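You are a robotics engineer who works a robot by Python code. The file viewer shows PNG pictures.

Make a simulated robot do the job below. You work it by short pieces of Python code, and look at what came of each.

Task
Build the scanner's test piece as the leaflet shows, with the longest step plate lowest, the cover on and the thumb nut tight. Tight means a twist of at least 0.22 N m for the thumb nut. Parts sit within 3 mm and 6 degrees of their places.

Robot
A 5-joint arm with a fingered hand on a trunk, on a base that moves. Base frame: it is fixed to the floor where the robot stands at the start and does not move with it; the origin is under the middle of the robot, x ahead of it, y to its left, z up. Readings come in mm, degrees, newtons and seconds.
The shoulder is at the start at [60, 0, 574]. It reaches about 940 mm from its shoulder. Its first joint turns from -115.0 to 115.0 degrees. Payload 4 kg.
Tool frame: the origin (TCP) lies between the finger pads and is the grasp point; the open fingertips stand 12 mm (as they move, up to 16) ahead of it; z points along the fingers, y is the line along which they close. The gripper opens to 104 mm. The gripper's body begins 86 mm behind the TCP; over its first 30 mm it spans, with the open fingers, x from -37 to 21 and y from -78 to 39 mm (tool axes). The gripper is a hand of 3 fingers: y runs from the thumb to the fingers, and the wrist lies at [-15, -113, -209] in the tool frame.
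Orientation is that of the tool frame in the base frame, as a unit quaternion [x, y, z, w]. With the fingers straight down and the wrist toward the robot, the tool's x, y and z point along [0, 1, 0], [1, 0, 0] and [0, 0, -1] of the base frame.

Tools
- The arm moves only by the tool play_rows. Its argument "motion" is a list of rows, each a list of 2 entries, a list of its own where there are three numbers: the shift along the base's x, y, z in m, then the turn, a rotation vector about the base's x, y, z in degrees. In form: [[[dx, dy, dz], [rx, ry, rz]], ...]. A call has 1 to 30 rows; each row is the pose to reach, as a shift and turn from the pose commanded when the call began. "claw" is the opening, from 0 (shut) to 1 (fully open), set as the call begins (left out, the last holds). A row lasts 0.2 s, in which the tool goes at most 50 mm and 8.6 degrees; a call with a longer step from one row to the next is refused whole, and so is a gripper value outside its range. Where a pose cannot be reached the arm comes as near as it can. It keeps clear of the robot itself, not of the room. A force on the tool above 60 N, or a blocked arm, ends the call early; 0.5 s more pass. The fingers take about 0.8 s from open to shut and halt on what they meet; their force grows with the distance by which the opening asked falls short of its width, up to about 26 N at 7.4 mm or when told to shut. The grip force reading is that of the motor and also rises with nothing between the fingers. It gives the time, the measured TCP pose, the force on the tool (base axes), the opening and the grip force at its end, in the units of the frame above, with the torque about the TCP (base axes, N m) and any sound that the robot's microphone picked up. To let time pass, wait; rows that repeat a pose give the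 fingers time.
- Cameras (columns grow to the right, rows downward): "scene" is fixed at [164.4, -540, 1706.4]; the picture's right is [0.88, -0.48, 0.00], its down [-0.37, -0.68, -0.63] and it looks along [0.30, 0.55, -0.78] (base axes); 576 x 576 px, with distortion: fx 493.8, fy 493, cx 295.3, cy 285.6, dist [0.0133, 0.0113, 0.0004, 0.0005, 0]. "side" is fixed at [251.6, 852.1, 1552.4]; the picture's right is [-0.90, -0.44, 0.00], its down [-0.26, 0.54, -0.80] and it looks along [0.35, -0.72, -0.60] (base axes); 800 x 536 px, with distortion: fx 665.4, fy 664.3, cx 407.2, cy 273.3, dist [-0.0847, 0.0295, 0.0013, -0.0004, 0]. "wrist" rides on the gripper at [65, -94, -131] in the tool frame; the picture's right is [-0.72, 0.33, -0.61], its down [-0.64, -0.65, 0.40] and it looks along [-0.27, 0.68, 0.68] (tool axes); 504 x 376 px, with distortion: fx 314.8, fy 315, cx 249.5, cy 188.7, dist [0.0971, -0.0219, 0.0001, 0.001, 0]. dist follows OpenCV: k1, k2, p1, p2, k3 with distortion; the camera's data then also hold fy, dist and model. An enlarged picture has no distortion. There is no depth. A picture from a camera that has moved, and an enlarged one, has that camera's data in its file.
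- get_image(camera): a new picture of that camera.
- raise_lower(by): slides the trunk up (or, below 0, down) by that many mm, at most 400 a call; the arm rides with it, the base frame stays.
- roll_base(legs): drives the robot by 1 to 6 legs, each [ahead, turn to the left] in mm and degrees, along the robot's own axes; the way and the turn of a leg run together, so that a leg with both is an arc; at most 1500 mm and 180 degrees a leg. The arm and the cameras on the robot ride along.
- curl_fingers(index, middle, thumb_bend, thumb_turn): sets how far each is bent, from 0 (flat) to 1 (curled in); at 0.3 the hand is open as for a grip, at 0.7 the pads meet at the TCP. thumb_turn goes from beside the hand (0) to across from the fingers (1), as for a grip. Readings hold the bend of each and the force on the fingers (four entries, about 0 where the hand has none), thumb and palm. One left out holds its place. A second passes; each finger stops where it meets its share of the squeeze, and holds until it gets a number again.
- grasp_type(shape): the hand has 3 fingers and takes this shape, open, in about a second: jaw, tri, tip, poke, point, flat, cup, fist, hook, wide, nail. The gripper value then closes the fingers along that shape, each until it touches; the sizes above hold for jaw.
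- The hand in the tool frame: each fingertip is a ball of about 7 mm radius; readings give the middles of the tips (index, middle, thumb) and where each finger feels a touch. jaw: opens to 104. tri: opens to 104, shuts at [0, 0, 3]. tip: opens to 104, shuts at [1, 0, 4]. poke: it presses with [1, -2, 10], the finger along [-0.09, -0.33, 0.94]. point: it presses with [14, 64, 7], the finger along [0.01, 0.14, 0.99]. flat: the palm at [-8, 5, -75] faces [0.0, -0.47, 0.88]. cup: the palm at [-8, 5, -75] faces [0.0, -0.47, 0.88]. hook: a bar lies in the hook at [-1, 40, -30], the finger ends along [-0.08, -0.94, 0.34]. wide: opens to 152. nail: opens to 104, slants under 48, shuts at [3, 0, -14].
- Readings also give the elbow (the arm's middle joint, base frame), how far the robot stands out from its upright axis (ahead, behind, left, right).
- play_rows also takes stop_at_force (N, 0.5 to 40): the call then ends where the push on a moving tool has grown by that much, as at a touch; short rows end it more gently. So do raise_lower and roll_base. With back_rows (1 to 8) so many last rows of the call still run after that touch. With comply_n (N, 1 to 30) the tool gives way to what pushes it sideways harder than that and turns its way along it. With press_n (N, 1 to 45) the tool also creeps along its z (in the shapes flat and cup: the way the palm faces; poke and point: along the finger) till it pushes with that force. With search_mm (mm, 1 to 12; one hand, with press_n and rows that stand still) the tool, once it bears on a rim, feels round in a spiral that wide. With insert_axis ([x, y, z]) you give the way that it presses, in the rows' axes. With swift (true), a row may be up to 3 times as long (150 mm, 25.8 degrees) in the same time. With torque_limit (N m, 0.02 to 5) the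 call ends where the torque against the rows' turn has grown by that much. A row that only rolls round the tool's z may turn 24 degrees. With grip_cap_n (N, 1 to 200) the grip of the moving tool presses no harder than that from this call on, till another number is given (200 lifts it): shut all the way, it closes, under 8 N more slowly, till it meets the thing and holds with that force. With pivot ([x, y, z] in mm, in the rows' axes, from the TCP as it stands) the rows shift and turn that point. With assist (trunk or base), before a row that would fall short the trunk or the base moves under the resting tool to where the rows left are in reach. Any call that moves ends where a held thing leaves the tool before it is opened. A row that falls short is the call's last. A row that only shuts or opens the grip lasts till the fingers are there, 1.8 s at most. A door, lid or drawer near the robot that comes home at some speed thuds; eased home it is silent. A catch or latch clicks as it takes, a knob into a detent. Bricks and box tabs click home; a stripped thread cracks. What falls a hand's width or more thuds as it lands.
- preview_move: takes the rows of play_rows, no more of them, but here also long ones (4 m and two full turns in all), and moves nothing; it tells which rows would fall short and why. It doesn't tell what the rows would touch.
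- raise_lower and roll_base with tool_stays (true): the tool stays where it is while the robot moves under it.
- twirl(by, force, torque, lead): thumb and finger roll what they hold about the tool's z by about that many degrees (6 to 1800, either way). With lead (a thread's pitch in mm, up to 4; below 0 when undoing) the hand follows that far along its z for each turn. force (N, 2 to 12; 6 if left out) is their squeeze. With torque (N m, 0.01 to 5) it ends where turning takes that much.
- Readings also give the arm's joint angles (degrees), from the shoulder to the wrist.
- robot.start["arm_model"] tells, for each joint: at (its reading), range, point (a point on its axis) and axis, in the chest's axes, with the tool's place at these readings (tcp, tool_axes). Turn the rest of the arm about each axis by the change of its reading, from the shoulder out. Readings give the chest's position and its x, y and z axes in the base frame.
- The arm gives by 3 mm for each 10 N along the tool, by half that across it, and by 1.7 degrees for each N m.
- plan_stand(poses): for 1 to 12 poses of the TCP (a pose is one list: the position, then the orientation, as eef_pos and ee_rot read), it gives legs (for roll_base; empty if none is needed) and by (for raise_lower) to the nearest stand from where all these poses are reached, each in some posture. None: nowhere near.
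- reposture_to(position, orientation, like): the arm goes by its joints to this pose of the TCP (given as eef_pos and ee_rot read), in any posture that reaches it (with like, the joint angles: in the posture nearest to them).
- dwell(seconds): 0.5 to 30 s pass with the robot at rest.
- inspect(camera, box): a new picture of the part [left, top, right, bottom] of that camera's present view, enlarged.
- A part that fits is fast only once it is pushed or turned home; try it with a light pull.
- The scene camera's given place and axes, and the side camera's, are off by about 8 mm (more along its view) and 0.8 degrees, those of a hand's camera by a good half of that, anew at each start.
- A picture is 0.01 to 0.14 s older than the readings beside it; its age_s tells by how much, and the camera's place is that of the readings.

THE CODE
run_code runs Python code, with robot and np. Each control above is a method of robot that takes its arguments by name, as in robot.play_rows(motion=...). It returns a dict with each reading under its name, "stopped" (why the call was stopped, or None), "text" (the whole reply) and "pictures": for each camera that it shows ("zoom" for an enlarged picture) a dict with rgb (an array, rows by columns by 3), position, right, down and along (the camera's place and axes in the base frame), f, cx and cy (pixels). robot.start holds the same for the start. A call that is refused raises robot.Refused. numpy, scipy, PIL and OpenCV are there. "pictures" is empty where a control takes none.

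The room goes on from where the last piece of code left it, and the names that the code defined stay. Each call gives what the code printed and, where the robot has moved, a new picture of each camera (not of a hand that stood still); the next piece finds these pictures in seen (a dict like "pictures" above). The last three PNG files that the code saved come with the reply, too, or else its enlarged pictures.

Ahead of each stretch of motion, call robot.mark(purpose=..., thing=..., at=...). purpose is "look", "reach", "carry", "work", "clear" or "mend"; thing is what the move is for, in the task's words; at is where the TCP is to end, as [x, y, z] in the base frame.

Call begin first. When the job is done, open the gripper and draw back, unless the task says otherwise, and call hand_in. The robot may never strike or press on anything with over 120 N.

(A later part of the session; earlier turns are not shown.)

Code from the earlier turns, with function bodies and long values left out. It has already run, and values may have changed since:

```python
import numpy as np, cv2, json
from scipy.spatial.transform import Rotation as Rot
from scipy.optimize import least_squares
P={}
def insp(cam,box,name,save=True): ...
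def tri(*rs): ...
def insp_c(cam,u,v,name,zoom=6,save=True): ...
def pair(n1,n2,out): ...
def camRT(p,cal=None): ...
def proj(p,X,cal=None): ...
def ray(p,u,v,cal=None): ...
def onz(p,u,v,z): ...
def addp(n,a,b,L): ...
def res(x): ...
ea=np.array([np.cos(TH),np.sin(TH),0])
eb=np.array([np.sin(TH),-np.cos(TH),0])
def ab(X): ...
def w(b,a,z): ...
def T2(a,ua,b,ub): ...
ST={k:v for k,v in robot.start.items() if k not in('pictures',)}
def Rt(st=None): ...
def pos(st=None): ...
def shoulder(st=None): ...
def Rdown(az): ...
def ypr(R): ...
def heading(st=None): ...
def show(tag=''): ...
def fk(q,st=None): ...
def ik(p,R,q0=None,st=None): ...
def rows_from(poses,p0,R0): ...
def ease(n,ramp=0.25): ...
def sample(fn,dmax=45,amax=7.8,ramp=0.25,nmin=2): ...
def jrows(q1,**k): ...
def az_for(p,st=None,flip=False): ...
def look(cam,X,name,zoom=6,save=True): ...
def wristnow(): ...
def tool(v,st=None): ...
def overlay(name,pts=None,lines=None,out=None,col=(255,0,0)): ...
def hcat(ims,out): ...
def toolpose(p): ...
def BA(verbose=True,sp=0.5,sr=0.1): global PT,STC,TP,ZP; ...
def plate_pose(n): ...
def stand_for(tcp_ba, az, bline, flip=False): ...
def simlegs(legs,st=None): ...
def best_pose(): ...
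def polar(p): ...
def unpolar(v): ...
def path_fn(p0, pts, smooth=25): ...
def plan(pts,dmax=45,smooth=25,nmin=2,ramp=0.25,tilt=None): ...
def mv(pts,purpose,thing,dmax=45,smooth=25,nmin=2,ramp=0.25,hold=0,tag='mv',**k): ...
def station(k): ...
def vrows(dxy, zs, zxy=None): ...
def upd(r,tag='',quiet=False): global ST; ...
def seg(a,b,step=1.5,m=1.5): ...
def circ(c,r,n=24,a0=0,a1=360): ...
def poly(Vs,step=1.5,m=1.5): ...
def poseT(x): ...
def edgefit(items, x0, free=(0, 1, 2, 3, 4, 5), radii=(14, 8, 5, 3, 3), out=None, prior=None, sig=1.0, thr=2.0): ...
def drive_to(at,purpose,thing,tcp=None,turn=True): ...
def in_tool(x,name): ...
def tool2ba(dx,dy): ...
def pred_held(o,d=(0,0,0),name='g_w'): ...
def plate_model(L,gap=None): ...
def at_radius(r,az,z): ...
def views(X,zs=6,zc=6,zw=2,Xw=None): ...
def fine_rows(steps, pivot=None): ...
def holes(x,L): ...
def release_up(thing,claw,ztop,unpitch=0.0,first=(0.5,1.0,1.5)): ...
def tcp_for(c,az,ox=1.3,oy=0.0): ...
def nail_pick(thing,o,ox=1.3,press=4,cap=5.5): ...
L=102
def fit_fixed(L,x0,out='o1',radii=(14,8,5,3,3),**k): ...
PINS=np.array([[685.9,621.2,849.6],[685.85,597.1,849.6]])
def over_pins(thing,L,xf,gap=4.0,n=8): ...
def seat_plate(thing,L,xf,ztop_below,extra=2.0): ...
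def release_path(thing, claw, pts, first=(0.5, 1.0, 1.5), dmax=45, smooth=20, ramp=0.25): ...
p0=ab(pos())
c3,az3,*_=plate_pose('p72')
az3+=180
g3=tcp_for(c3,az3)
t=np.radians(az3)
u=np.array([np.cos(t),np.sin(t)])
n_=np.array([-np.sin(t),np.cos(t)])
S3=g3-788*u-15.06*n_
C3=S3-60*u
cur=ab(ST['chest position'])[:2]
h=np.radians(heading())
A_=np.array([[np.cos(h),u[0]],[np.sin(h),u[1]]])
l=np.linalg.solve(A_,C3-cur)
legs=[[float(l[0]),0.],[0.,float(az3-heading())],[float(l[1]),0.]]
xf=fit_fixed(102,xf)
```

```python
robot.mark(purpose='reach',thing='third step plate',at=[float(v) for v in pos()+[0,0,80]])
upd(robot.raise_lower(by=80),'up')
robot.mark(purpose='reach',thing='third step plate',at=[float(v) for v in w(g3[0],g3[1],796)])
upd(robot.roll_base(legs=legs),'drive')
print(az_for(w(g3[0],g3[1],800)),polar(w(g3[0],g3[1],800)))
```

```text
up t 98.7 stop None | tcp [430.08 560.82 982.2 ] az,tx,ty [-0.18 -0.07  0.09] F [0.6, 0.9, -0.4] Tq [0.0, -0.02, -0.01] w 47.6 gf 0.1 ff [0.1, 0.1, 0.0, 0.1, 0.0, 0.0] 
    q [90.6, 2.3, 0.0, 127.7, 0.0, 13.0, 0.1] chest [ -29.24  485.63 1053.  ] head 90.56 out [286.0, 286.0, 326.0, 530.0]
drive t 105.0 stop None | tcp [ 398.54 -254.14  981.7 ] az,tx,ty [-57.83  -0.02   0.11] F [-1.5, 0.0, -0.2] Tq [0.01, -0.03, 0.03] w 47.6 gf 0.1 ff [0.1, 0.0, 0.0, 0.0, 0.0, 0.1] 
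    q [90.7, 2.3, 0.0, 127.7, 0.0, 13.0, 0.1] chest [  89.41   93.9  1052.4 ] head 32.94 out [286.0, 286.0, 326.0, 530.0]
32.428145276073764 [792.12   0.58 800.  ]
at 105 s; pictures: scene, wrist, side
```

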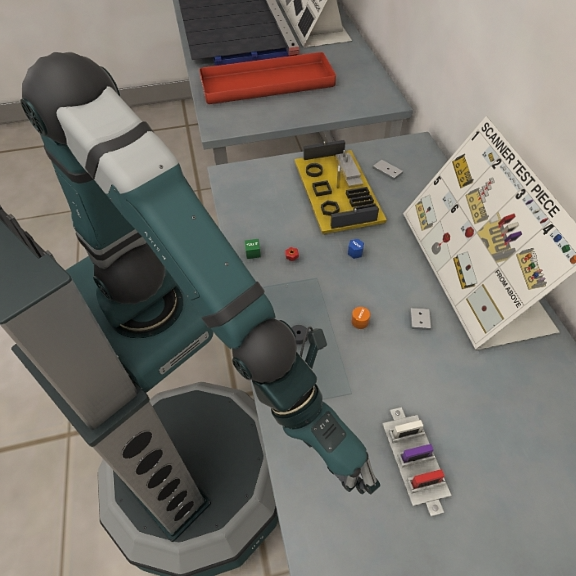

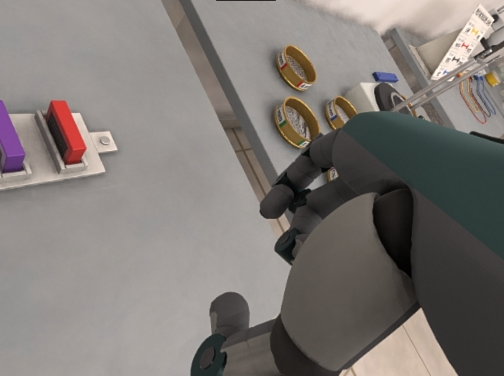

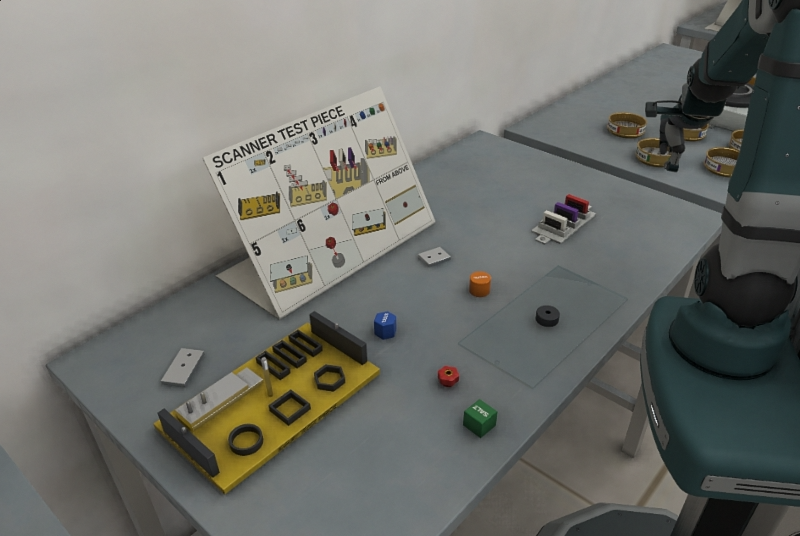

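```python
pts=[at_radius(590,30,935),at_radius(785,32.4,890),(g3[0],g3[1],822)]
rows,ps=plan(pts,dmax=48,smooth=45,ramp=0.15);print(len(rows))
for p,R in ps[::2]: print(ab(p),end=' ')
print(robot.preview_move(motion=rows)['text'])
mv(pts,'reach','third step plate',dmax=48,smooth=45,ramp=0.15)
views(w(c3[0],c3[1],807),Xw=tool([10,0,12]))
L=76;E=plate_model(L);xw=edgefit([('g_w',E[E[:,1]<12])],np.r_[c3,az3+180,0,0],free=(0,1,2,3),radii=(20,12,6,3,3),out='o2');o,d=in_tool(xw,'g_w');print(o,d)
pair('g_s','g_c','o1')
```

```text
30
[ 399.05 -254.98  982.77] [ 416.24 -246.97  981.51] [ 461.28 -221.59  978.1 ] [ 523.45 -174.12  973.07] [ 579.17 -114.62  967.97] [625.42 -44.83 962.86] [660.32  33.69 957.76] [682.26 119.06 952.65] [689.92 209.09 947.55] [682.39 301.36 942.45] [659.78 392.92 937.26] [676.   459.82 925.5 ] [734.78 508.26 908.05] [787.13 553.24 885.14] [798.46 562.7  841.3 ] [800.16 563.93 822.  ] every row is in reach
fingertips at the last pose, as now bent (base frame): [[949.0, 348.0, 836.0], [918.0, 328.0, 869.0], [889.0, 330.0, 836.0]]
mv t 111.5 stop None | tcp [800.24 565.05 823.4 ] az,tx,ty [32.12 -0.02  0.16] F [-0.4, 0.8, 0.9] Tq [0.0, -0.01, -0.01] w 47.6 gf 0.0 ff [0.1, 0.0, 0.0, 0.0, 0.1, 0.0] 
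    q [0.5, 71.7, 0.0, 39.5, 0.0, 31.8, 0.4] chest [  91.11   94.87 1053.9 ] head 32.95 out [922.0, 286.0, 326.0, 326.0]
fit [797.83 564.55 806.79 212.09   0.     0.  ] n [109] med 0.07 inl 0.97
[ 0.79 -1.85 15.3 ] [  0.01   0.55 179.88]
at 111 s; pictures: scene, wrist, side, o2.png, o1.png
```

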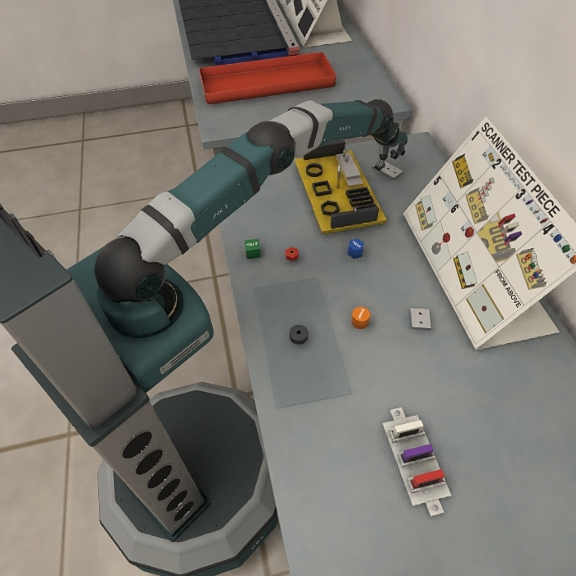

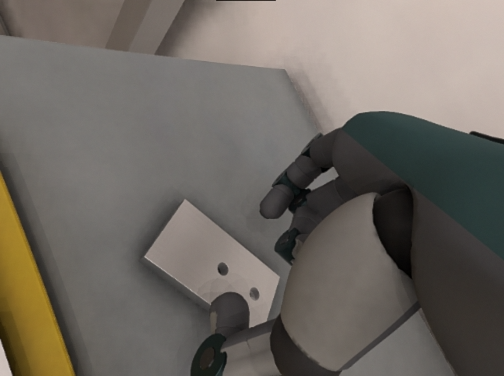

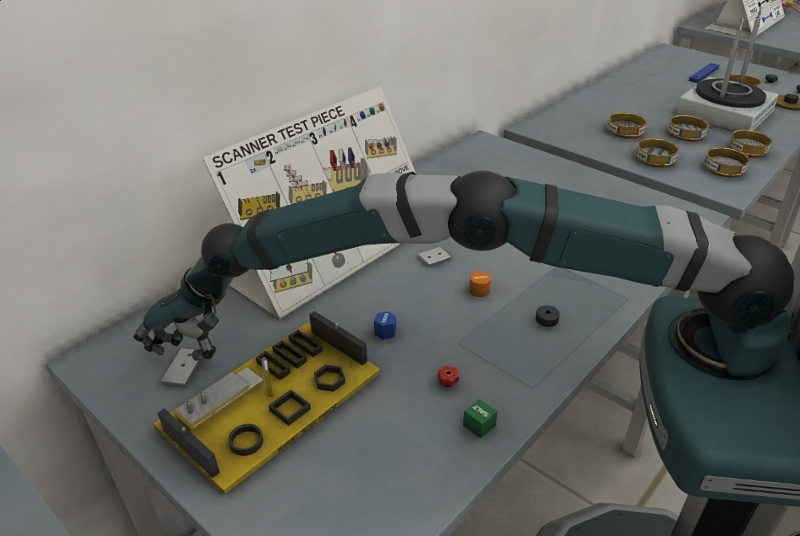

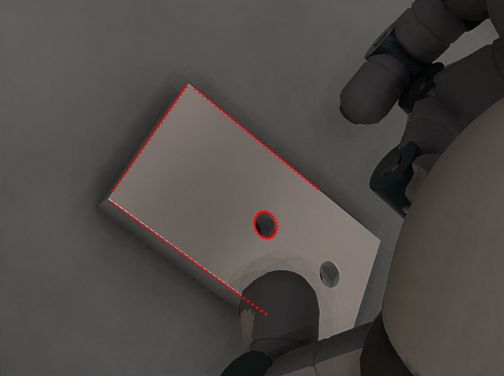

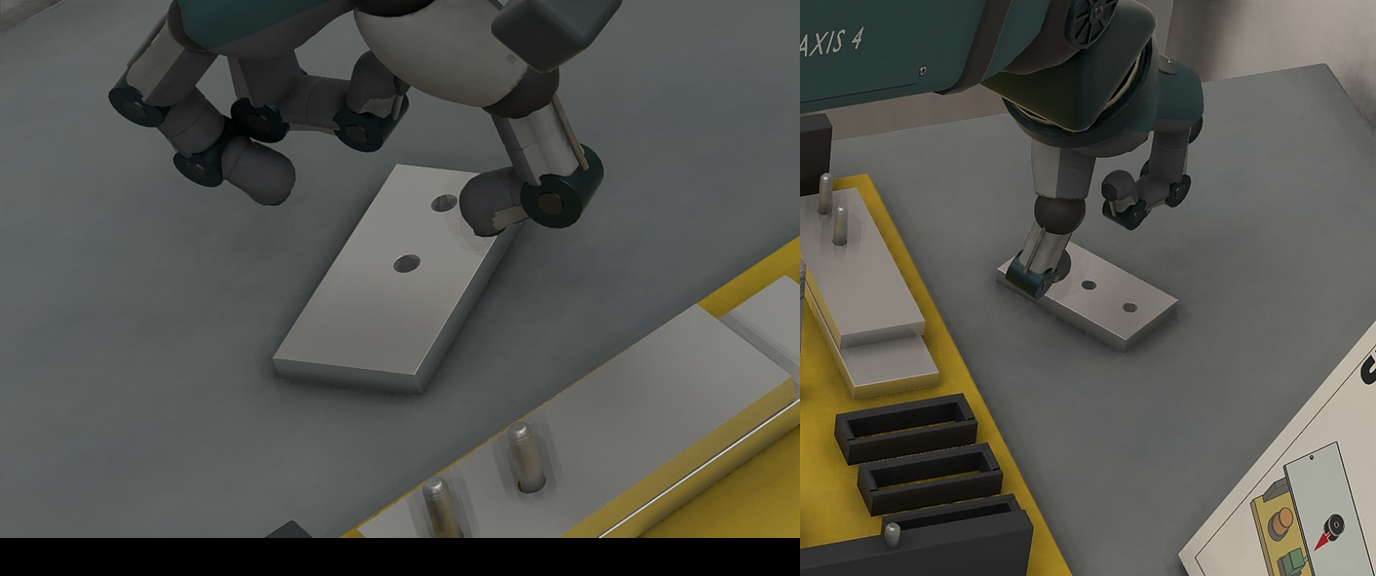

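```python
nail_pick('third step plate',o)
views(tool([0,0,-10]),Xw=tool([10,0,-5]))
xw=edgefit([('g_w',E[E[:,1]<-5])],pred_held([1.5,0,-15],(0,0,180)),radii=(14,8,5,3,3),out='o2');print(in_tool(xw,'g_w'));hcat([P['g_s']['rgb']],'o1')
# flipped set-down poses
for azm,r in [(55,480),(55,450),(58,500)]:
  for roll in(171,-171):
    s=ab(shoulder());p=w(s[0]+r*np.cos(np.radians(azm)),s[1]+r*np.sin(np.radians(azm)),794)
    def f(x):
        q=[x[0],x[1],0,x[2],0,x[3],roll];pp,RR=fk(q);return np.r_[pp-p,300*RR[2,1]]
    s_=least_squares(f,[-22,60,60,90]);x=s_.x;pp,RR=fk([x[0],x[1],0,x[2],0,x[3],roll]);print(azm,r,roll,x,ab(pp),ypr(RR),'regrip az',az_for(pp))
```

```text
down t 114.3 stop stopped in row 9: the force on the tool changed by as much as was asked; the commanded pose now lies on the row's line, as far along as the tool got | tcp [799.72 564.7  793.7 ] az,tx,ty [32.02 -0.02  0.16] F [-0.5, 0.0, -0.1] Tq [-0.01, 0.03, 0.01] w 47.6 gf 0.1 ff [0.0, 0.0, 0.1, 0.0, 0.5, 0.0] 
    q [0.5, 74.0, 0.0, 39.6, 0.0, 29.4, 0.3] chest [  91.09   94.97 1053.9 ] head 32.95 out [920.0, 286.0, 326.0, 326.0]
794.4458407409168 [[0.7, 31.4, -14.2], [-8.7, -4.1, -46.5], [0.9, -31.9, -13.4]] [None, None, [-2.7, -26.8, -6.1]]
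press t 114.8 stop None | tcp [799.69 564.8  793.6 ] az,tx,ty [32.02 -0.12  0.23] F [-0.3, 0.5, 4.1] Tq [-0.03, 0.1, 0.07] w 47.9 gf 0.1 ff [0.0, 0.1, 0.1, 0.0, 3.9, 0.0] 
    q [0.5, 74.1, 0.0, 39.5, 0.0, 29.3, 0.3] chest [  90.82   94.8  1054.  ] head 32.95 out [920.0, 286.0, 326.0, 326.0]
[[0.7, 31.4, -14.2], [-8.7, -4.1, -46.5], [0.9, -31.9, -13.4]] [None, None, [-1.8, -27.1, -6.2]]
close t 116.6 stop None | tcp [799.4  563.58 792.9 ] az,tx,ty [32.12 -0.28  0.2 ] F [0.9, 1.5, 4.1] Tq [0.0, -0.04, 0.02] w 36.4 gf 5.3 ff [8.5, 0.1, 0.0, 0.0, 6.0, 0.0] 
    q [0.5, 74.1, 0.0, 39.8, 0.0, 28.9, 0.4] chest [  90.82   94.8  1053.9 ] head 32.96 out [916.0, 286.0, 326.0, 326.0]
[[1.7, 24.6, -15.3], [-9.0, -3.4, -55.3], [1.0, -25.8, -15.1]] [[3.1, 21.0, -11.6], None, [-0.3, -21.3, -13.7]]
fit [ 799.49  565.5   806.64 -147.86   -0.27    0.27] n [67] med 0.05 inl 1.0
(array([  1.43,  -0.03, -14.03]), array([ -0.09,   0.03, 179.93]))
55 480 171 [-23.18  56.33  75.27  85.76] [416.49 520.63 794.  ] [-116.69   -0.     -5.44] regrip az 53.20204985458437
55 480 -171 [-24.5   57.17  74.12  86.08] [416.49 520.63 794.  ] [-129.73   -0.      5.45] regrip az 53.202049854584345
55 450 171 [-23.26  52.02  84.13  81.22] [399.28 496.06 794.  ] [-116.62    0.     -5.44] regrip az 53.08214312632217
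55 450 -171 [-24.67  52.8   83.1   81.46] [399.28 496.06 794.  ] [-129.56   -0.      5.45] regrip az 53.082143126322165
58 500 171 [-26.14  59.56  68.69  89.12] [406.13 551.46 794.  ] [-113.74   -0.     -5.44] regrip az 56.27399007710939
58 500 -171 [-27.4   60.46  67.4   89.51] [406.13 551.46 794.  ] [-126.82    0.      5.45] regrip az 56.27399007710937
at 117 s; pictures: scene, wrist, side, o2.png, o1.png
```

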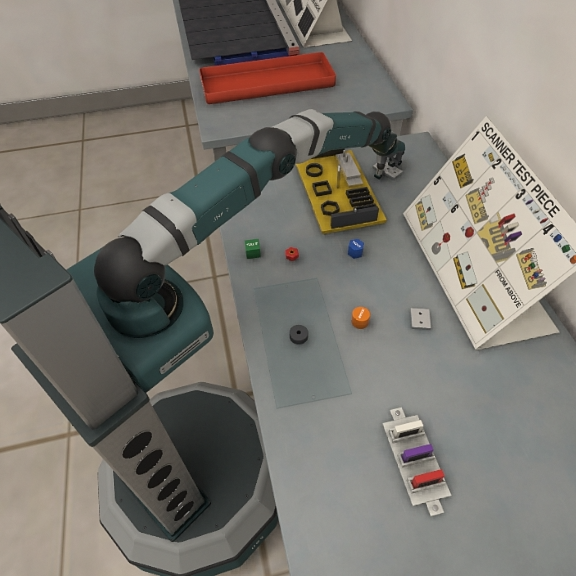

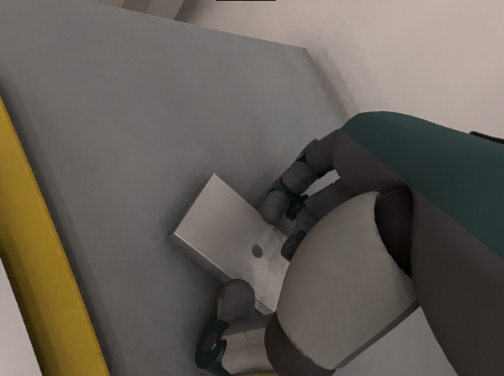

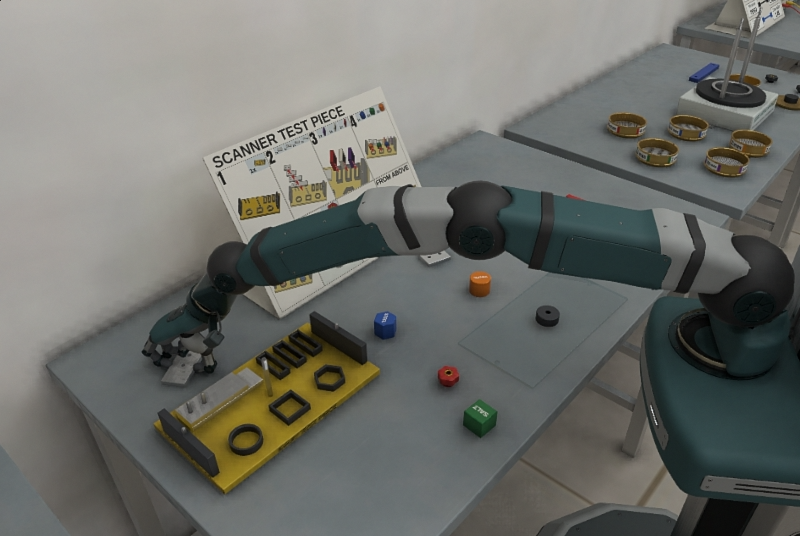

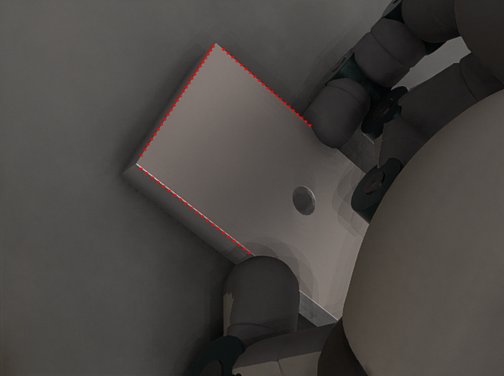

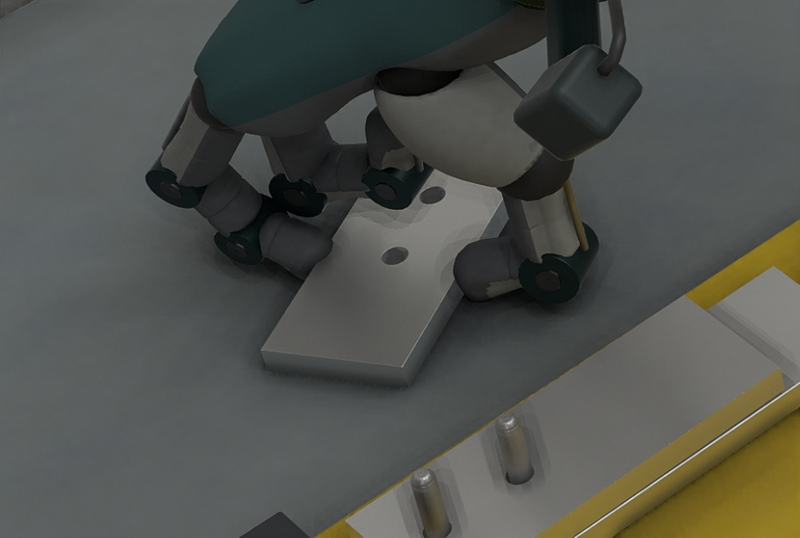

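```python
SD=np.array([416.,521.])
p0=ab(pos())
mv([(p0[0]-3,p0[1]-2,912),(600,520,905),(SD[0],SD[1],845)],'carry','third step plate',dmax=30,smooth=22,ramp=0.3) if len(plan([(p0[0]-3,p0[1]-2,912),(600,520,905),(SD[0],SD[1],845)],30,22,2,0.3)[0])<=30 else print('too long')
print(ST['fingertips'],ST.get('touch'))
views(tool([0,0,-10]),Xw=tool([10,0,-5]))
xw=edgefit([('g_w',E[E[:,1]<-5])],pred_held([1.5,0,-13],(0,0,180)),radii=(14,8,5,3,3),out='o2');print(in_tool(xw,'g_w'));pair('g_s','g_c','o1')
```

```text
mv t 122.3 stop None | tcp [415.49 520.66 841.5 ] az,tx,ty [53.08  0.1   0.21] F [1.2, 0.7, -1.0] Tq [-0.04, 0.01, -0.02] w 34.9 gf 5.5 ff [4.5, 0.1, 0.0, 0.0, 4.6, 0.0] 
    q [-20.3, 23.6, 0.0, 129.1, 0.0, -9.5, 0.3] chest [  91.09   94.97 1053.9 ] head 32.95 out [566.0, 286.0, 326.0, 326.0]
[[2.0, 24.1, -14.3], [-8.8, -3.3, -58.9], [1.0, -25.8, -15.1]] [[1.5, 20.2, -13.8], None, [0.7, -19.3, -13.3]]
fit [ 412.24  519.91  856.29 -126.6     1.61    0.51] n [66] med 0.07 inl 1.0
(array([  1.67,  -1.38, -13.55]), array([   1.  ,   -2.99, -179.67]))
at 122 s; pictures: scene, wrist, side, o2.png, o1.png
```

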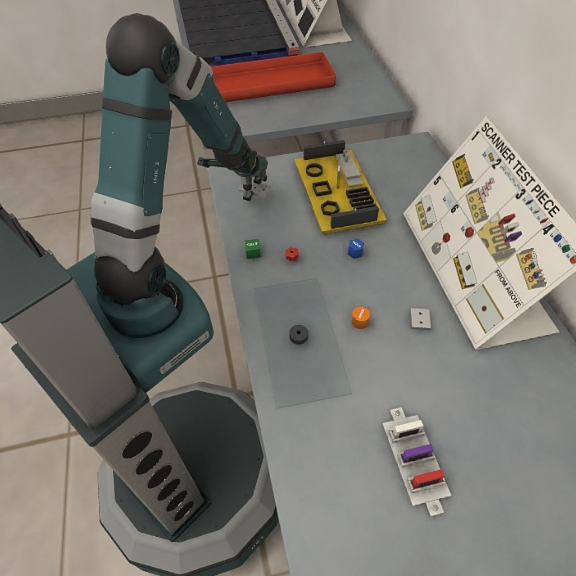

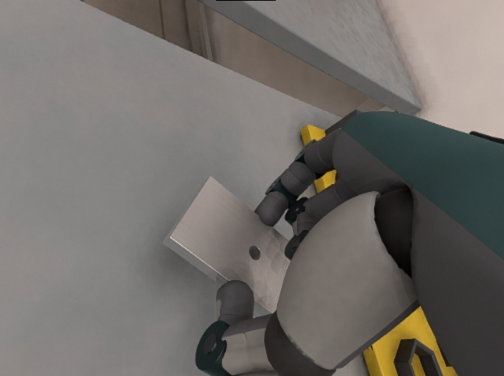

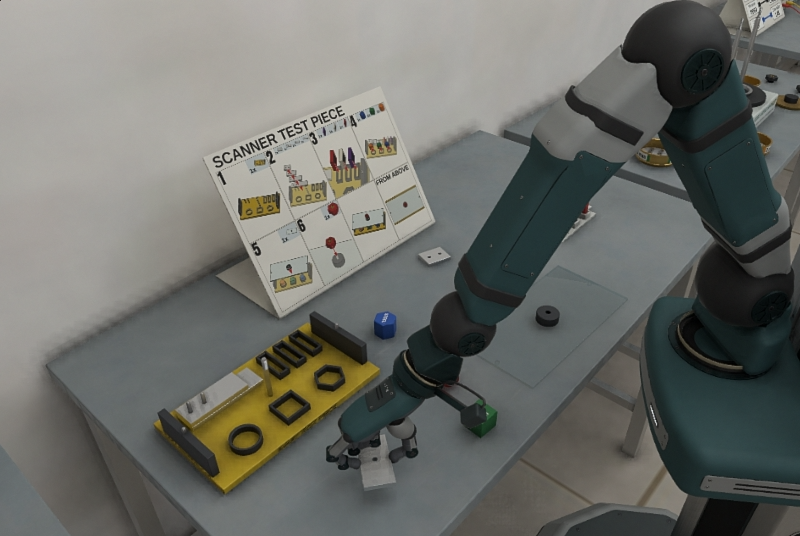

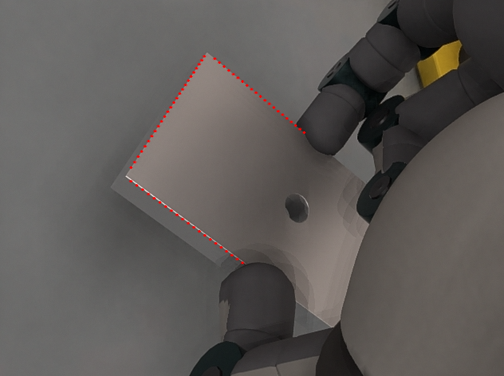

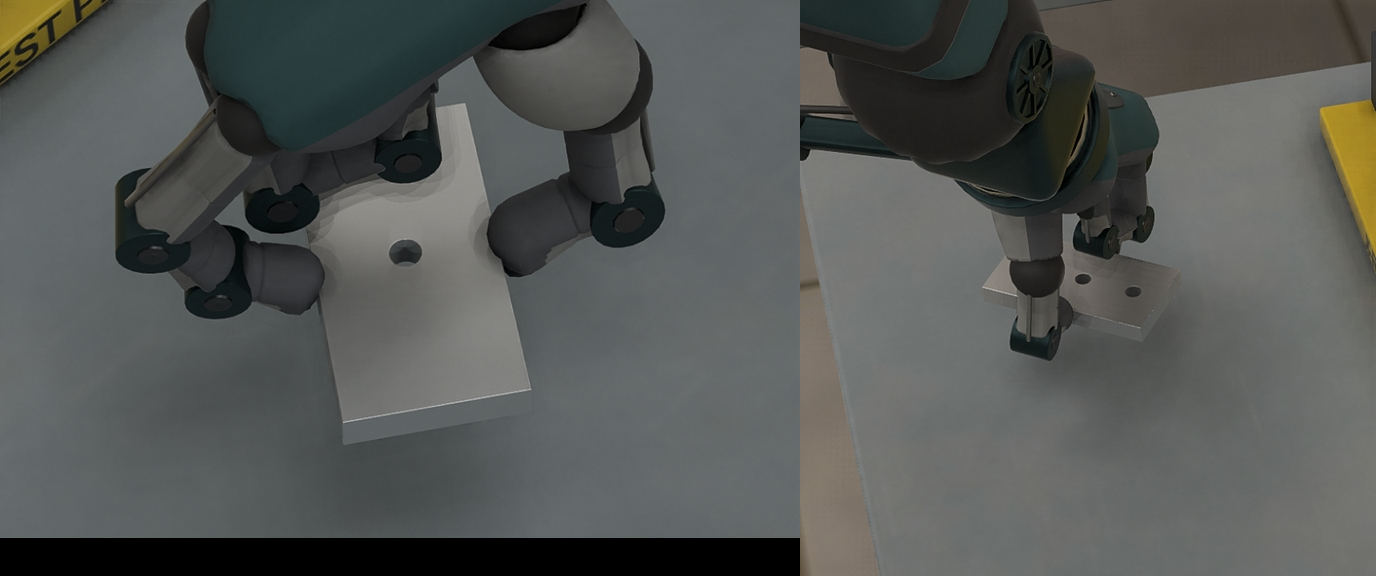

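```python
RAX=np.array([0,0.602,0.7987]);RAX/=np.linalg.norm(RAX)
def solve_roll(p,roll,q0):
    beta=np.arctan(0.7537*np.cos(np.radians(roll)))
    def f(x):
        q=[x[0],x[1],0,x[2],0,x[3],roll];pp,RR=fk(q);ax=RR@RAX;hd=np.radians(heading()-x[0]);out=eb*np.cos(hd)+ea*np.sin(hd)
        return np.r_[pp-p,300*(np.arctan2(ax@out,-ax[2])-beta)]
    x=least_squares(f,[q0[0],q0[1],q0[3],q0[5]]).x;return np.array([x[0],x[1],0,x[2],0,x[3],roll])
def flip_rows(pfun,r1,amax=8.2,ramp=0.12):
    q=np.array(ST['joint angles'],float);pf,Rf=fk(q);pm,Rm=best_pose();r0=q[6];Q=[];ss=np.linspace(0,1,61)
    for s in ss: q=solve_roll(pfun(s,pm)+(pf-pm),r0+(r1-r0)*s,q);Q.append(q)
    Q=np.array(Q);Q[0]=ST['joint angles'];F=[fk(q) for q in Q]
    cum=np.r_[0,np.cumsum([max(np.degrees(Rot.from_matrix(a[1]@b[1].T).magnitude())/amax,np.linalg.norm(a[0]-b[0])/45) for a,b in zip(F,F[1:])])];cum/=cum[-1]
    ps=sample(lambda s:fk([np.interp(s,cum,Q[:,i]) for i in range(7)]),amax=amax,ramp=ramp)
    return rows_from(ps[1:],*ps[0]),ps,Q
sm=lambda t:np.clip(t,0,1)**2*(3-2*np.clip(t,0,1))
rows,ps,Q=flip_rows(lambda s,p:p+[0,0,-26*sm((s-0.6)/0.4)],-171.3)
print(len(rows),Q[::10],ypr(ps[-1][1]))
for p,R in ps[::3]: print(round(min((p+R@np.array(v))[2]-r_ for v,r_ in [((1,50,-22),10),((1,60,-45),10),((1,-52,-20),10),((38,20,-6),0),((38,-20,-6),0),((-38,20,-6),0),((-38,-20,-6),0)])),end=' ')
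print(robot.preview_move(motion=rows)['text'])
```

```text
27 [[ -20.3    23.6     0.    129.1     0.     -9.5     0.3 ]
 [ -22.54   23.98    0.    126.22    0.     -3.76  -28.3 ]
 [ -24.67   26.41    0.    118.58    0.     12.65  -56.9 ]
 [ -26.19   33.2     0.    104.89    0.     38.53  -85.5 ]
 [ -26.71   43.      0.     89.3     0.     64.82 -114.1 ]
 [ -26.12   51.12    0.     79.03    0.     80.8  -142.7 ]
 [ -24.54   54.08    0.     75.69    0.     86.92 -171.3 ]] [-129.45    0.63    5.18]
848 844 834 828 823 820 825 818 815 819 every row is in reach
fingertips at the last pose, as now bent (base frame): [[517.0, 380.0, 830.0], [530.0, 408.0, 873.0], [557.0, 410.0, 831.0]]
at 122 s; pictures: scene, wrist, side
```

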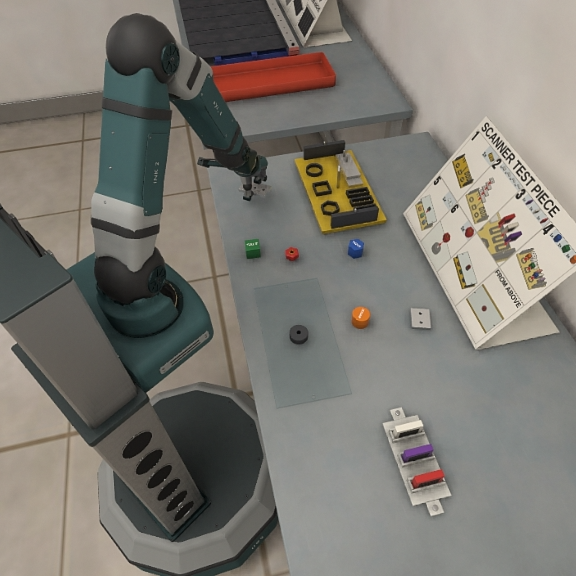

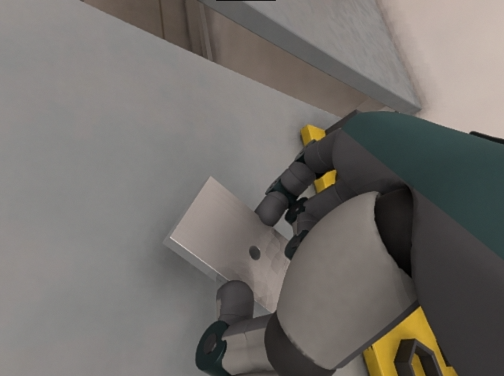

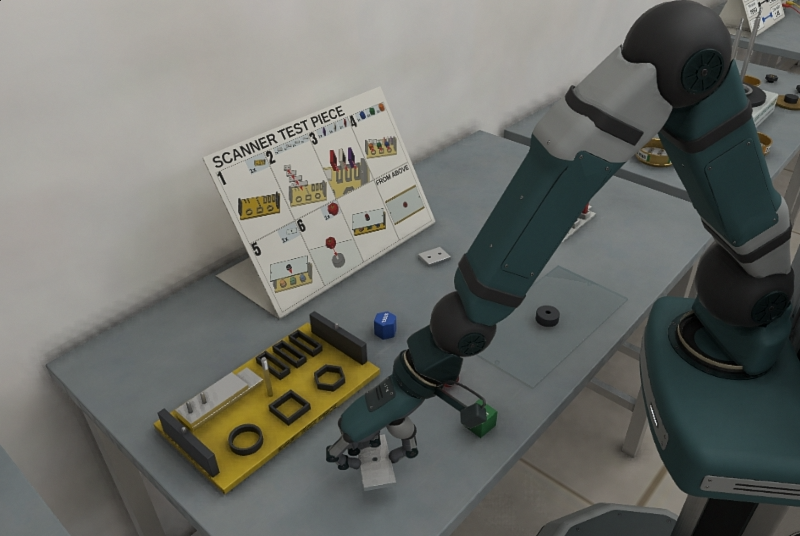

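```python
robot.mark(purpose='carry',thing='third step plate',at=[float(v) for v in pos()+[0,0,-26]])
upd(robot.play_rows(motion=rows),'flip');print(ST['fingertips'],ST.get('touch'))
views(tool([0,0,-10]),Xw=tool([10,0,-5]))
xw=edgefit([('g_w',E[E[:,1]<-5])],pred_held([1.5,-1,-13.5],(0,0,180)),radii=(14,8,5,3,3),out='o2');print(in_tool(xw,'g_w'));pair('g_s','g_c','o1')
```

```text
flip t 128.2 stop None | tcp [414.39 520.16 815.3 ] az,tx,ty [-129.26    0.41    5.07] F [-0.3, 0.2, -0.7] Tq [0.01, -0.04, -0.01] w 34.9 gf 5.7 ff [4.5, 0.1, 0.1, 0.0, 4.3, 0.0] 
    q [-24.6, 54.4, 0.0, 75.3, 0.0, 87.3, -171.5] chest [  91.06   95.07 1053.9 ] head 32.95 out [666.0, 286.0, 326.0, 326.0]
[[2.0, 24.1, -14.3], [-8.8, -3.3, -58.9], [1.0, -25.8, -15.1]] [[2.0, 19.7, -13.0], None, [1.6, -21.3, -12.8]]
fit [411.82 517.34 822.82  51.7   -3.98   4.16] n [67] med 0.07 inl 1.0
(array([ 0.52,  2.7 , -7.45]), array([   7.02,   -1.82, -178.8 ]))
at 128 s; pictures: scene, wrist, side, o2.png, o1.png
```

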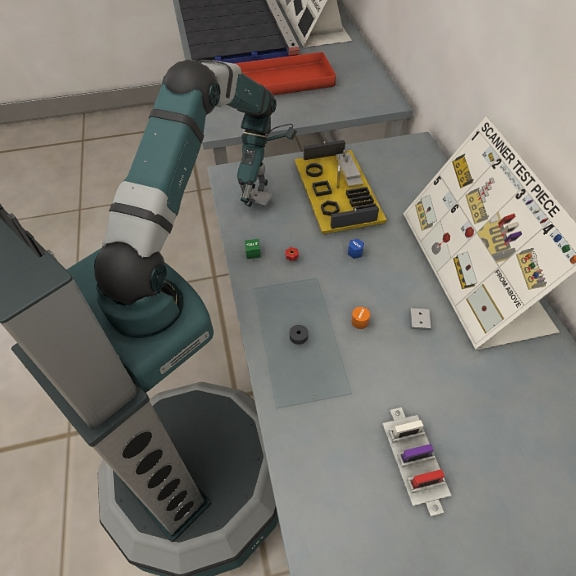

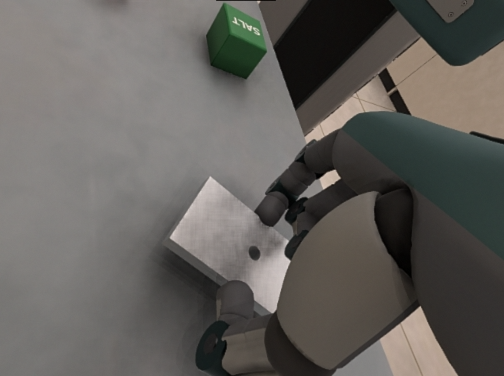

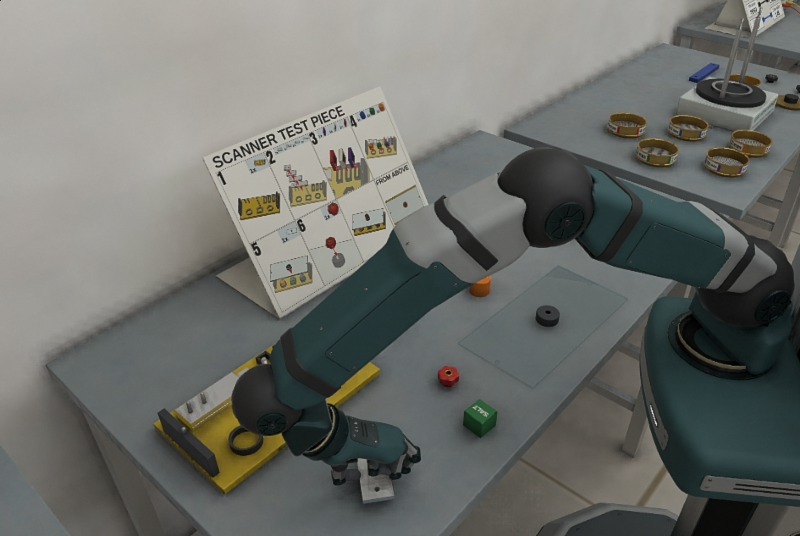

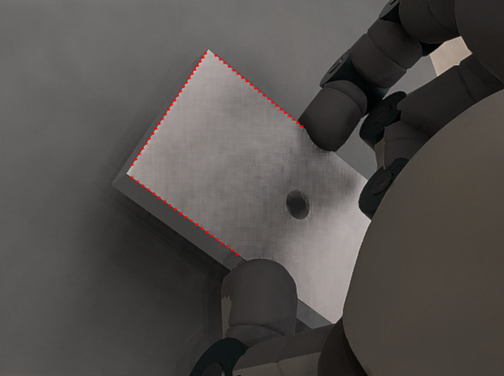

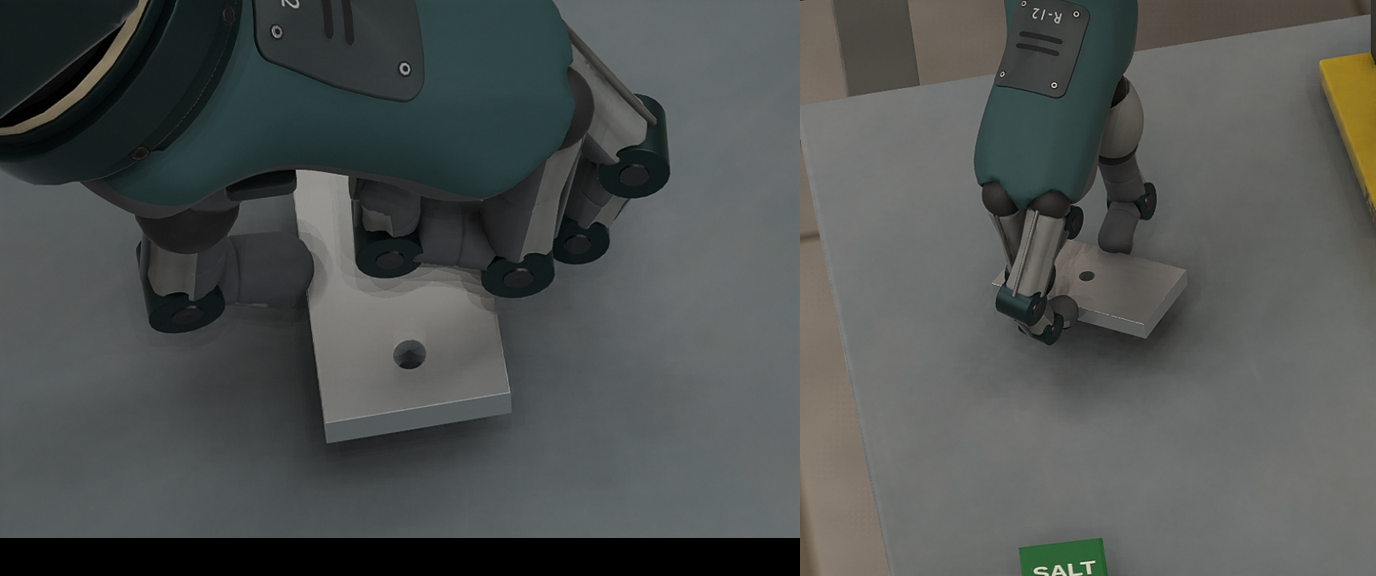

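```python
p0=ab(best_pose()[0]);zs=np.array([812,807,802,799,797.5,796,795,794,793,792])
robot.mark(purpose='carry',thing='third step plate',at=[float(v) for v in w(p0[0],p0[1],794)])
upd(robot.play_rows(motion=fine_rows([(0,0,z-p0[2],0) for z in zs]),stop_at_force=2.5),'set');print(ST['fingertips'],ST.get('touch'))
views(tool([0,0,-10]),Xw=tool([10,0,-5]))
E=plate_model(76,(-15,15))
xf=edgefit([('g_s',E[(E[:,1]>15)]),('g_c',E[(E[:,1]<-10)])],[414,519,807.3,51,0,0],radii=(14,8,5,3,3),out='o1')
```

```text
set t 130.7 stop None | tcp [415.15 519.63 792.4 ] az,tx,ty [-129.42    0.42    5.07] F [-0.3, 0.0, 1.0] Tq [-0.01, -0.06, -0.02] w 34.8 gf 5.5 ff [5.4, 0.1, 0.0, 0.1, 5.3, 0.1] 
    q [-24.5, 56.7, 0.0, 74.8, 0.0, 85.4, -171.5] chest [  90.99   94.94 1053.9 ] head 32.95 out [666.0, 286.0, 326.0, 326.0]
[[2.0, 24.1, -14.3], [-8.8, -3.3, -58.9], [1.0, -25.8, -15.1]] [[0.9, 19.9, -12.9], None, [1.8, -20.2, -13.7]]
fit [415.68 520.76 807.87  51.12   0.33  -0.27] n [78, 54] med 0.21 inl 1.0
at 131 s; pictures: scene, wrist, side, o1.png
```

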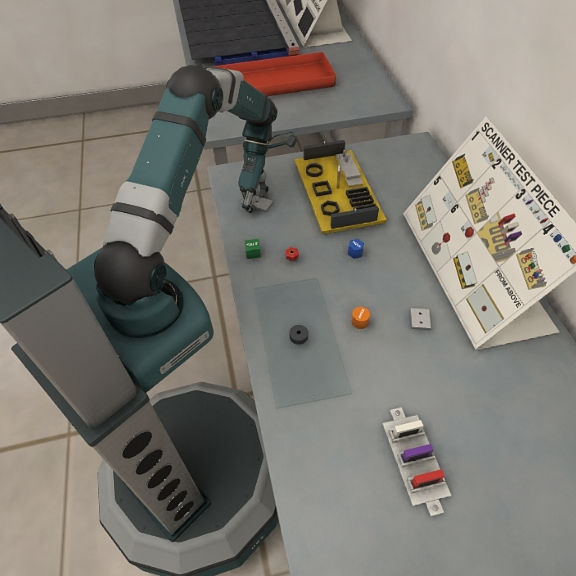

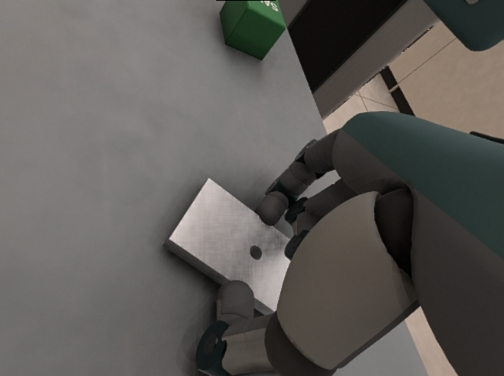

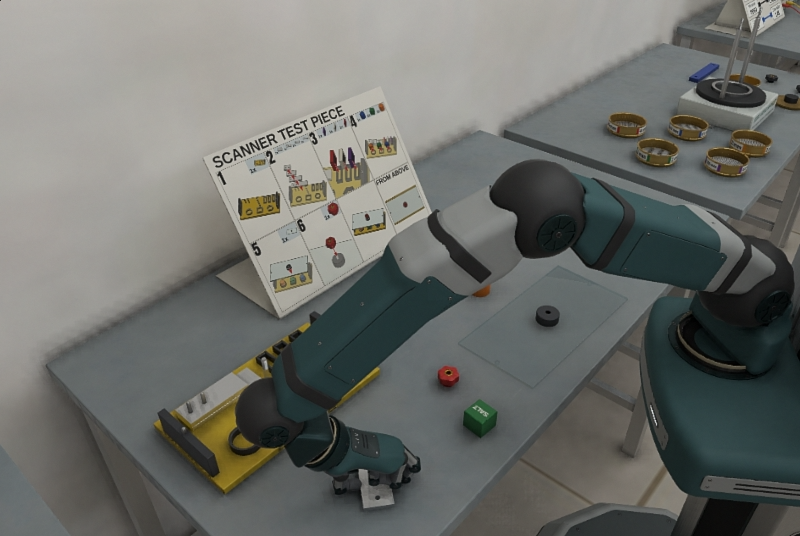

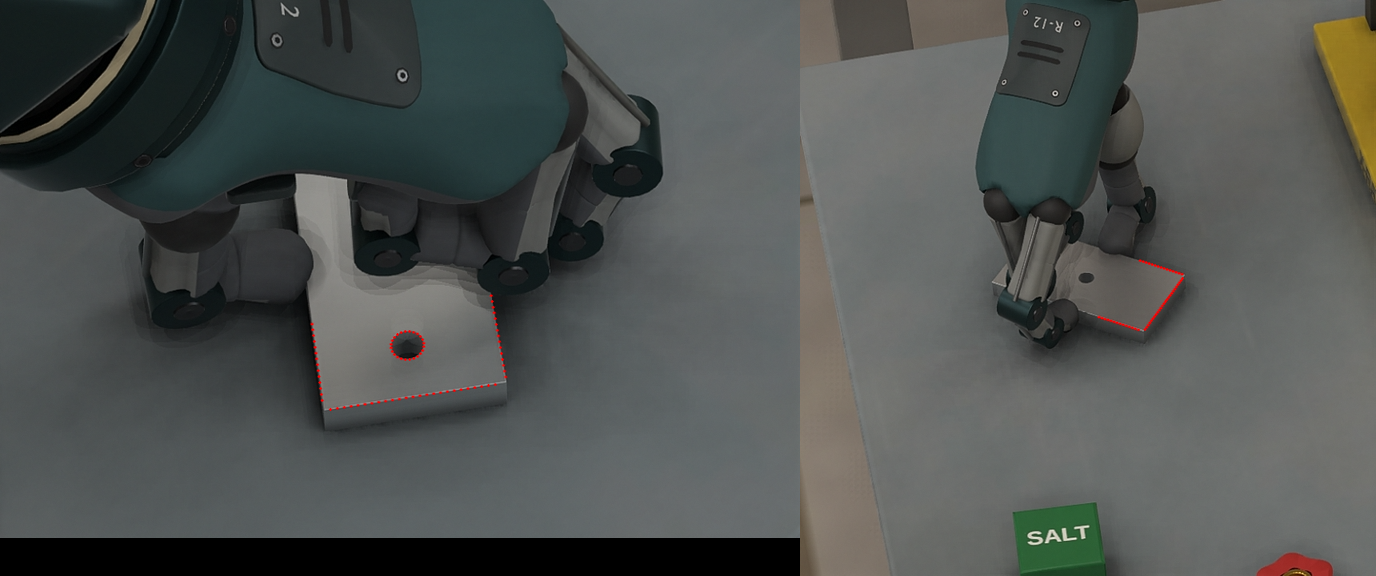

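```python
p0=ab(best_pose()[0])
robot.mark(purpose='clear',thing='third step plate',at=[float(v) for v in w(p0[0],p0[1],832)])
upd(robot.play_rows(motion=fine_rows([(0,0,z,0) for z in(0.7,1.5,2.5,7,16,27,36,40)]),claw=0.46),'clear')
g=tcp_for(xf,53.1);pe=w(g[0],g[1],822)
rows,ps,Q=flip_rows(lambda s,p:p+(pe-p)*[sm(s),sm(s),sm((s-0.6)/0.4)]+np.array([0,0,16])*np.sin(np.pi*s),0.3)
print(len(rows),ypr(ps[-1][1]),[round(min((p+R@np.array(v))[2]-r_ for v,r_ in [((1,56,-22),10),((1,64,-45),10),((1,-58,-20),10),((1,31,-14),9),((1,-32,-14),9)])) for p,R in ps])
robot.mark(purpose='reach',thing='third step plate',at=[float(v) for v in pe])
upd(robot.play_rows(motion=rows),'flipback')
views(w(xf[0],xf[1],807),Xw=tool([10,0,12]))
E=plate_model(76);xw=edgefit([('g_w',E[E[:,1]>-8])],np.r_[xf[:2],807.3,xf[3],0,0],free=(0,1,2,3),radii=(20,12,6,3,3),out='o2');o,d=in_tool(xw,'g_w');print(o,d)
```

```text
clear t 133.3 stop None | tcp [415.9  521.08 833.3 ] az,tx,ty [-129.42    0.37    5.23] F [-0.1, 0.2, 1.1] Tq [0.0, 0.0, 0.01] w 48.4 gf 0.1 ff [0.0, 0.1, 0.0, 0.1, 0.0, 0.0] 
    q [-24.6, 52.6, 0.0, 75.3, 0.0, 89.0, -171.4] chest [  91.09   94.97 1053.9 ] head 32.95 out [666.0, 286.0, 326.0, 326.0]
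27 [52.93  0.    0.18] [839, 839, 840, 841, 841, 841, 840, 836, 833, 830, 827, 825, 824, 824, 825, 827, 830, 832, 835, 837, 837, 836, 835, 833, 830, 829, 827, 827]
flipback t 139.2 stop None | tcp [417.35 521.06 821.3 ] az,tx,ty [53.08 -0.05 -0.1 ] F [-0.5, -1.0, 0.1] Tq [0.01, 0.02, -0.02] w 48.4 gf 0.1 ff [0.0, 0.0, 0.0, 0.0, 0.1, 0.0] 
    q [-20.2, 27.2, 0.0, 128.6, 0.0, -12.8, 0.0] chest [  91.09   94.97 1053.9 ] head 32.95 out [573.0, 286.0, 326.0, 326.0]
fit [415.34 521.29 807.07  50.89   0.     0.  ] n [130] med 0.13 inl 0.99
[ 1.48 -1.75 13.95] [-0.17  0.02 -2.44]
at 139 s; pictures: scene, wrist, side, o2.png
```

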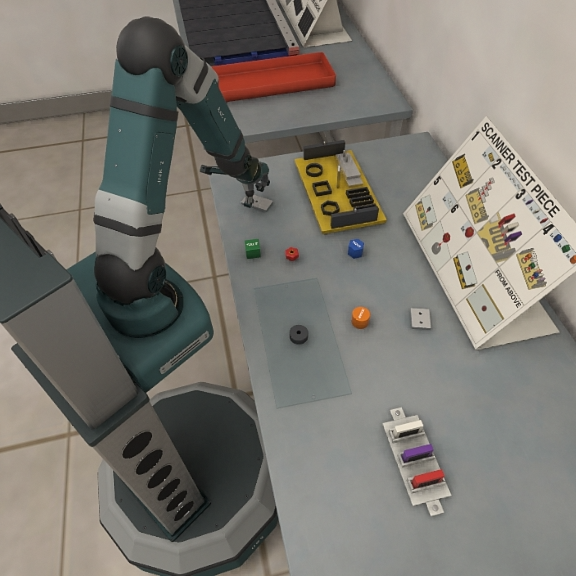

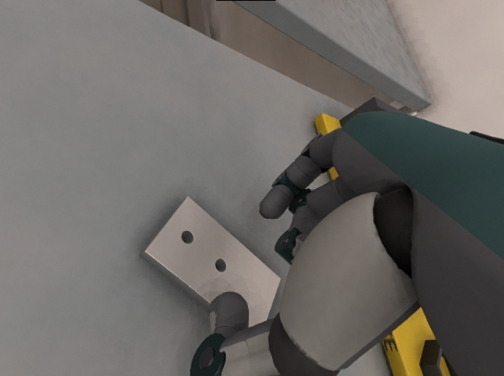

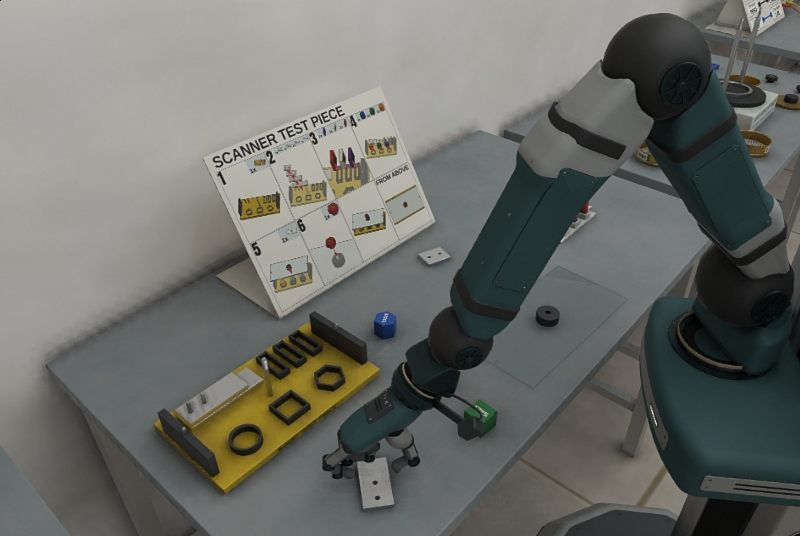

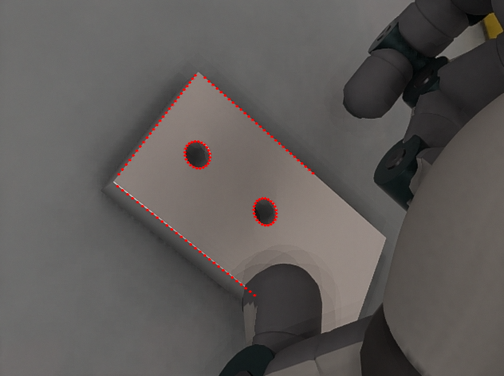

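```python
def lift_plate(thing,L,h=60):
    zs=[z*h/60 for z in(1.5,4.5,9,15,22,30,38,46,53,58,60)]
    robot.mark(purpose='carry',thing=thing,at=[float(v) for v in pos()+[0,0,h]])
    upd(robot.play_rows(motion=fine_rows([(0,0,z,0) for z in zs])),'lift');print(ST['fingertips'],ST.get('touch'))
def wrist_held(L,o=(1.5,-0.5,-13.5),d=(0,0,0),out='o2'):
    look('wrist',tool([10,0,-5]),'g_w',2,False);E=plate_model(L);E=E[((E[:,1]>10)&(np.abs(E[:,0])>5))|((E[:,1]>-5)&(np.abs(E[:,0])<5))]
    x=edgefit([('g_w',E)],pred_held(o,d),radii=(14,8,5,3,3),out=out,prior=[3,3,2,3,3,3]);r=in_tool(x,'g_w');print(r);return x,r[0],r[1]
nail_pick('third step plate',o)
xw,o,d=wrist_held(76,(1.5,-0.5,-14.5),(0,0,-2))
```

```text
down t 141.5 stop stopped in row 7: the force on the tool changed by as much as was asked; the commanded pose now lies on the row's line, as far along as the tool got | tcp [416.6  519.61 795.4 ] az,tx,ty [53.08 -0.05 -0.1 ] F [-0.5, 0.1, 0.4] Tq [0.05, 0.02, 0.02] w 48.4 gf 0.0 ff [0.1, 0.1, 0.0, 0.1, 0.6, 0.0] 
    q [-20.1, 31.4, 0.0, 128.4, 0.0, -16.9, 0.0] chest [  91.09   94.97 1053.9 ] head 32.95 out [571.0, 286.0, 326.0, 326.0]
794.2075330474605 [[1.3, 31.2, -14.1], [-9.3, -4.0, -47.2], [1.3, -32.0, -13.6]] [None, None, [-2.3, -27.0, -5.6]]
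press t 142.4 stop None | tcp [416.63 519.51 795.1 ] az,tx,ty [53.08 -0.05 -0.1 ] F [0.6, -1.9, 4.7] Tq [-0.03, 0.08, 0.0] w 48.4 gf 0.0 ff [1.1, 0.0, 0.0, 0.0, 3.8, 0.0] 
    q [-20.1, 31.6, 0.0, 128.3, 0.0, -16.9, 0.0] chest [  90.88   94.6  1054.  ] head 32.94 out [571.0, 286.0, 326.0, 326.0]
[[1.3, 31.2, -14.1], [-9.3, -4.0, -47.2], [-0.2, -31.3, -14.1]] [[3.6, 28.2, -5.7], None, [-3.0, -25.6, -6.6]]
close t 143.7 stop None | tcp [416.03 520.6  792.8 ] az,tx,ty [53.08 -0.05 -0.1 ] F [-0.7, -0.3, 2.0] Tq [0.04, 0.0, 0.0] w 36.6 gf 5.6 ff [6.1, 0.0, 0.1, 0.1, 5.3, 0.0] 
    q [-20.2, 31.7, 0.0, 128.4, 0.0, -17.2, 0.0] chest [  91.02   94.85 1053.9 ] head 32.95 out [568.0, 286.0, 326.0, 326.0]
[[1.9, 24.8, -15.6], [-8.8, -3.2, -51.9], [0.9, -26.2, -15.0]] [[3.8, 19.8, -12.8], None, [-0.3, -20.3, -12.9]]
fit [414.96 519.56 806.04  51.37   0.3   -0.1 ] n [107] med 0.11 inl 0.99
(array([  1.53,  -0.55, -14.11]), array([ 0.22, -0.07, -1.84]))
at 144 s; pictures: scene, wrist, side, o2.png
```

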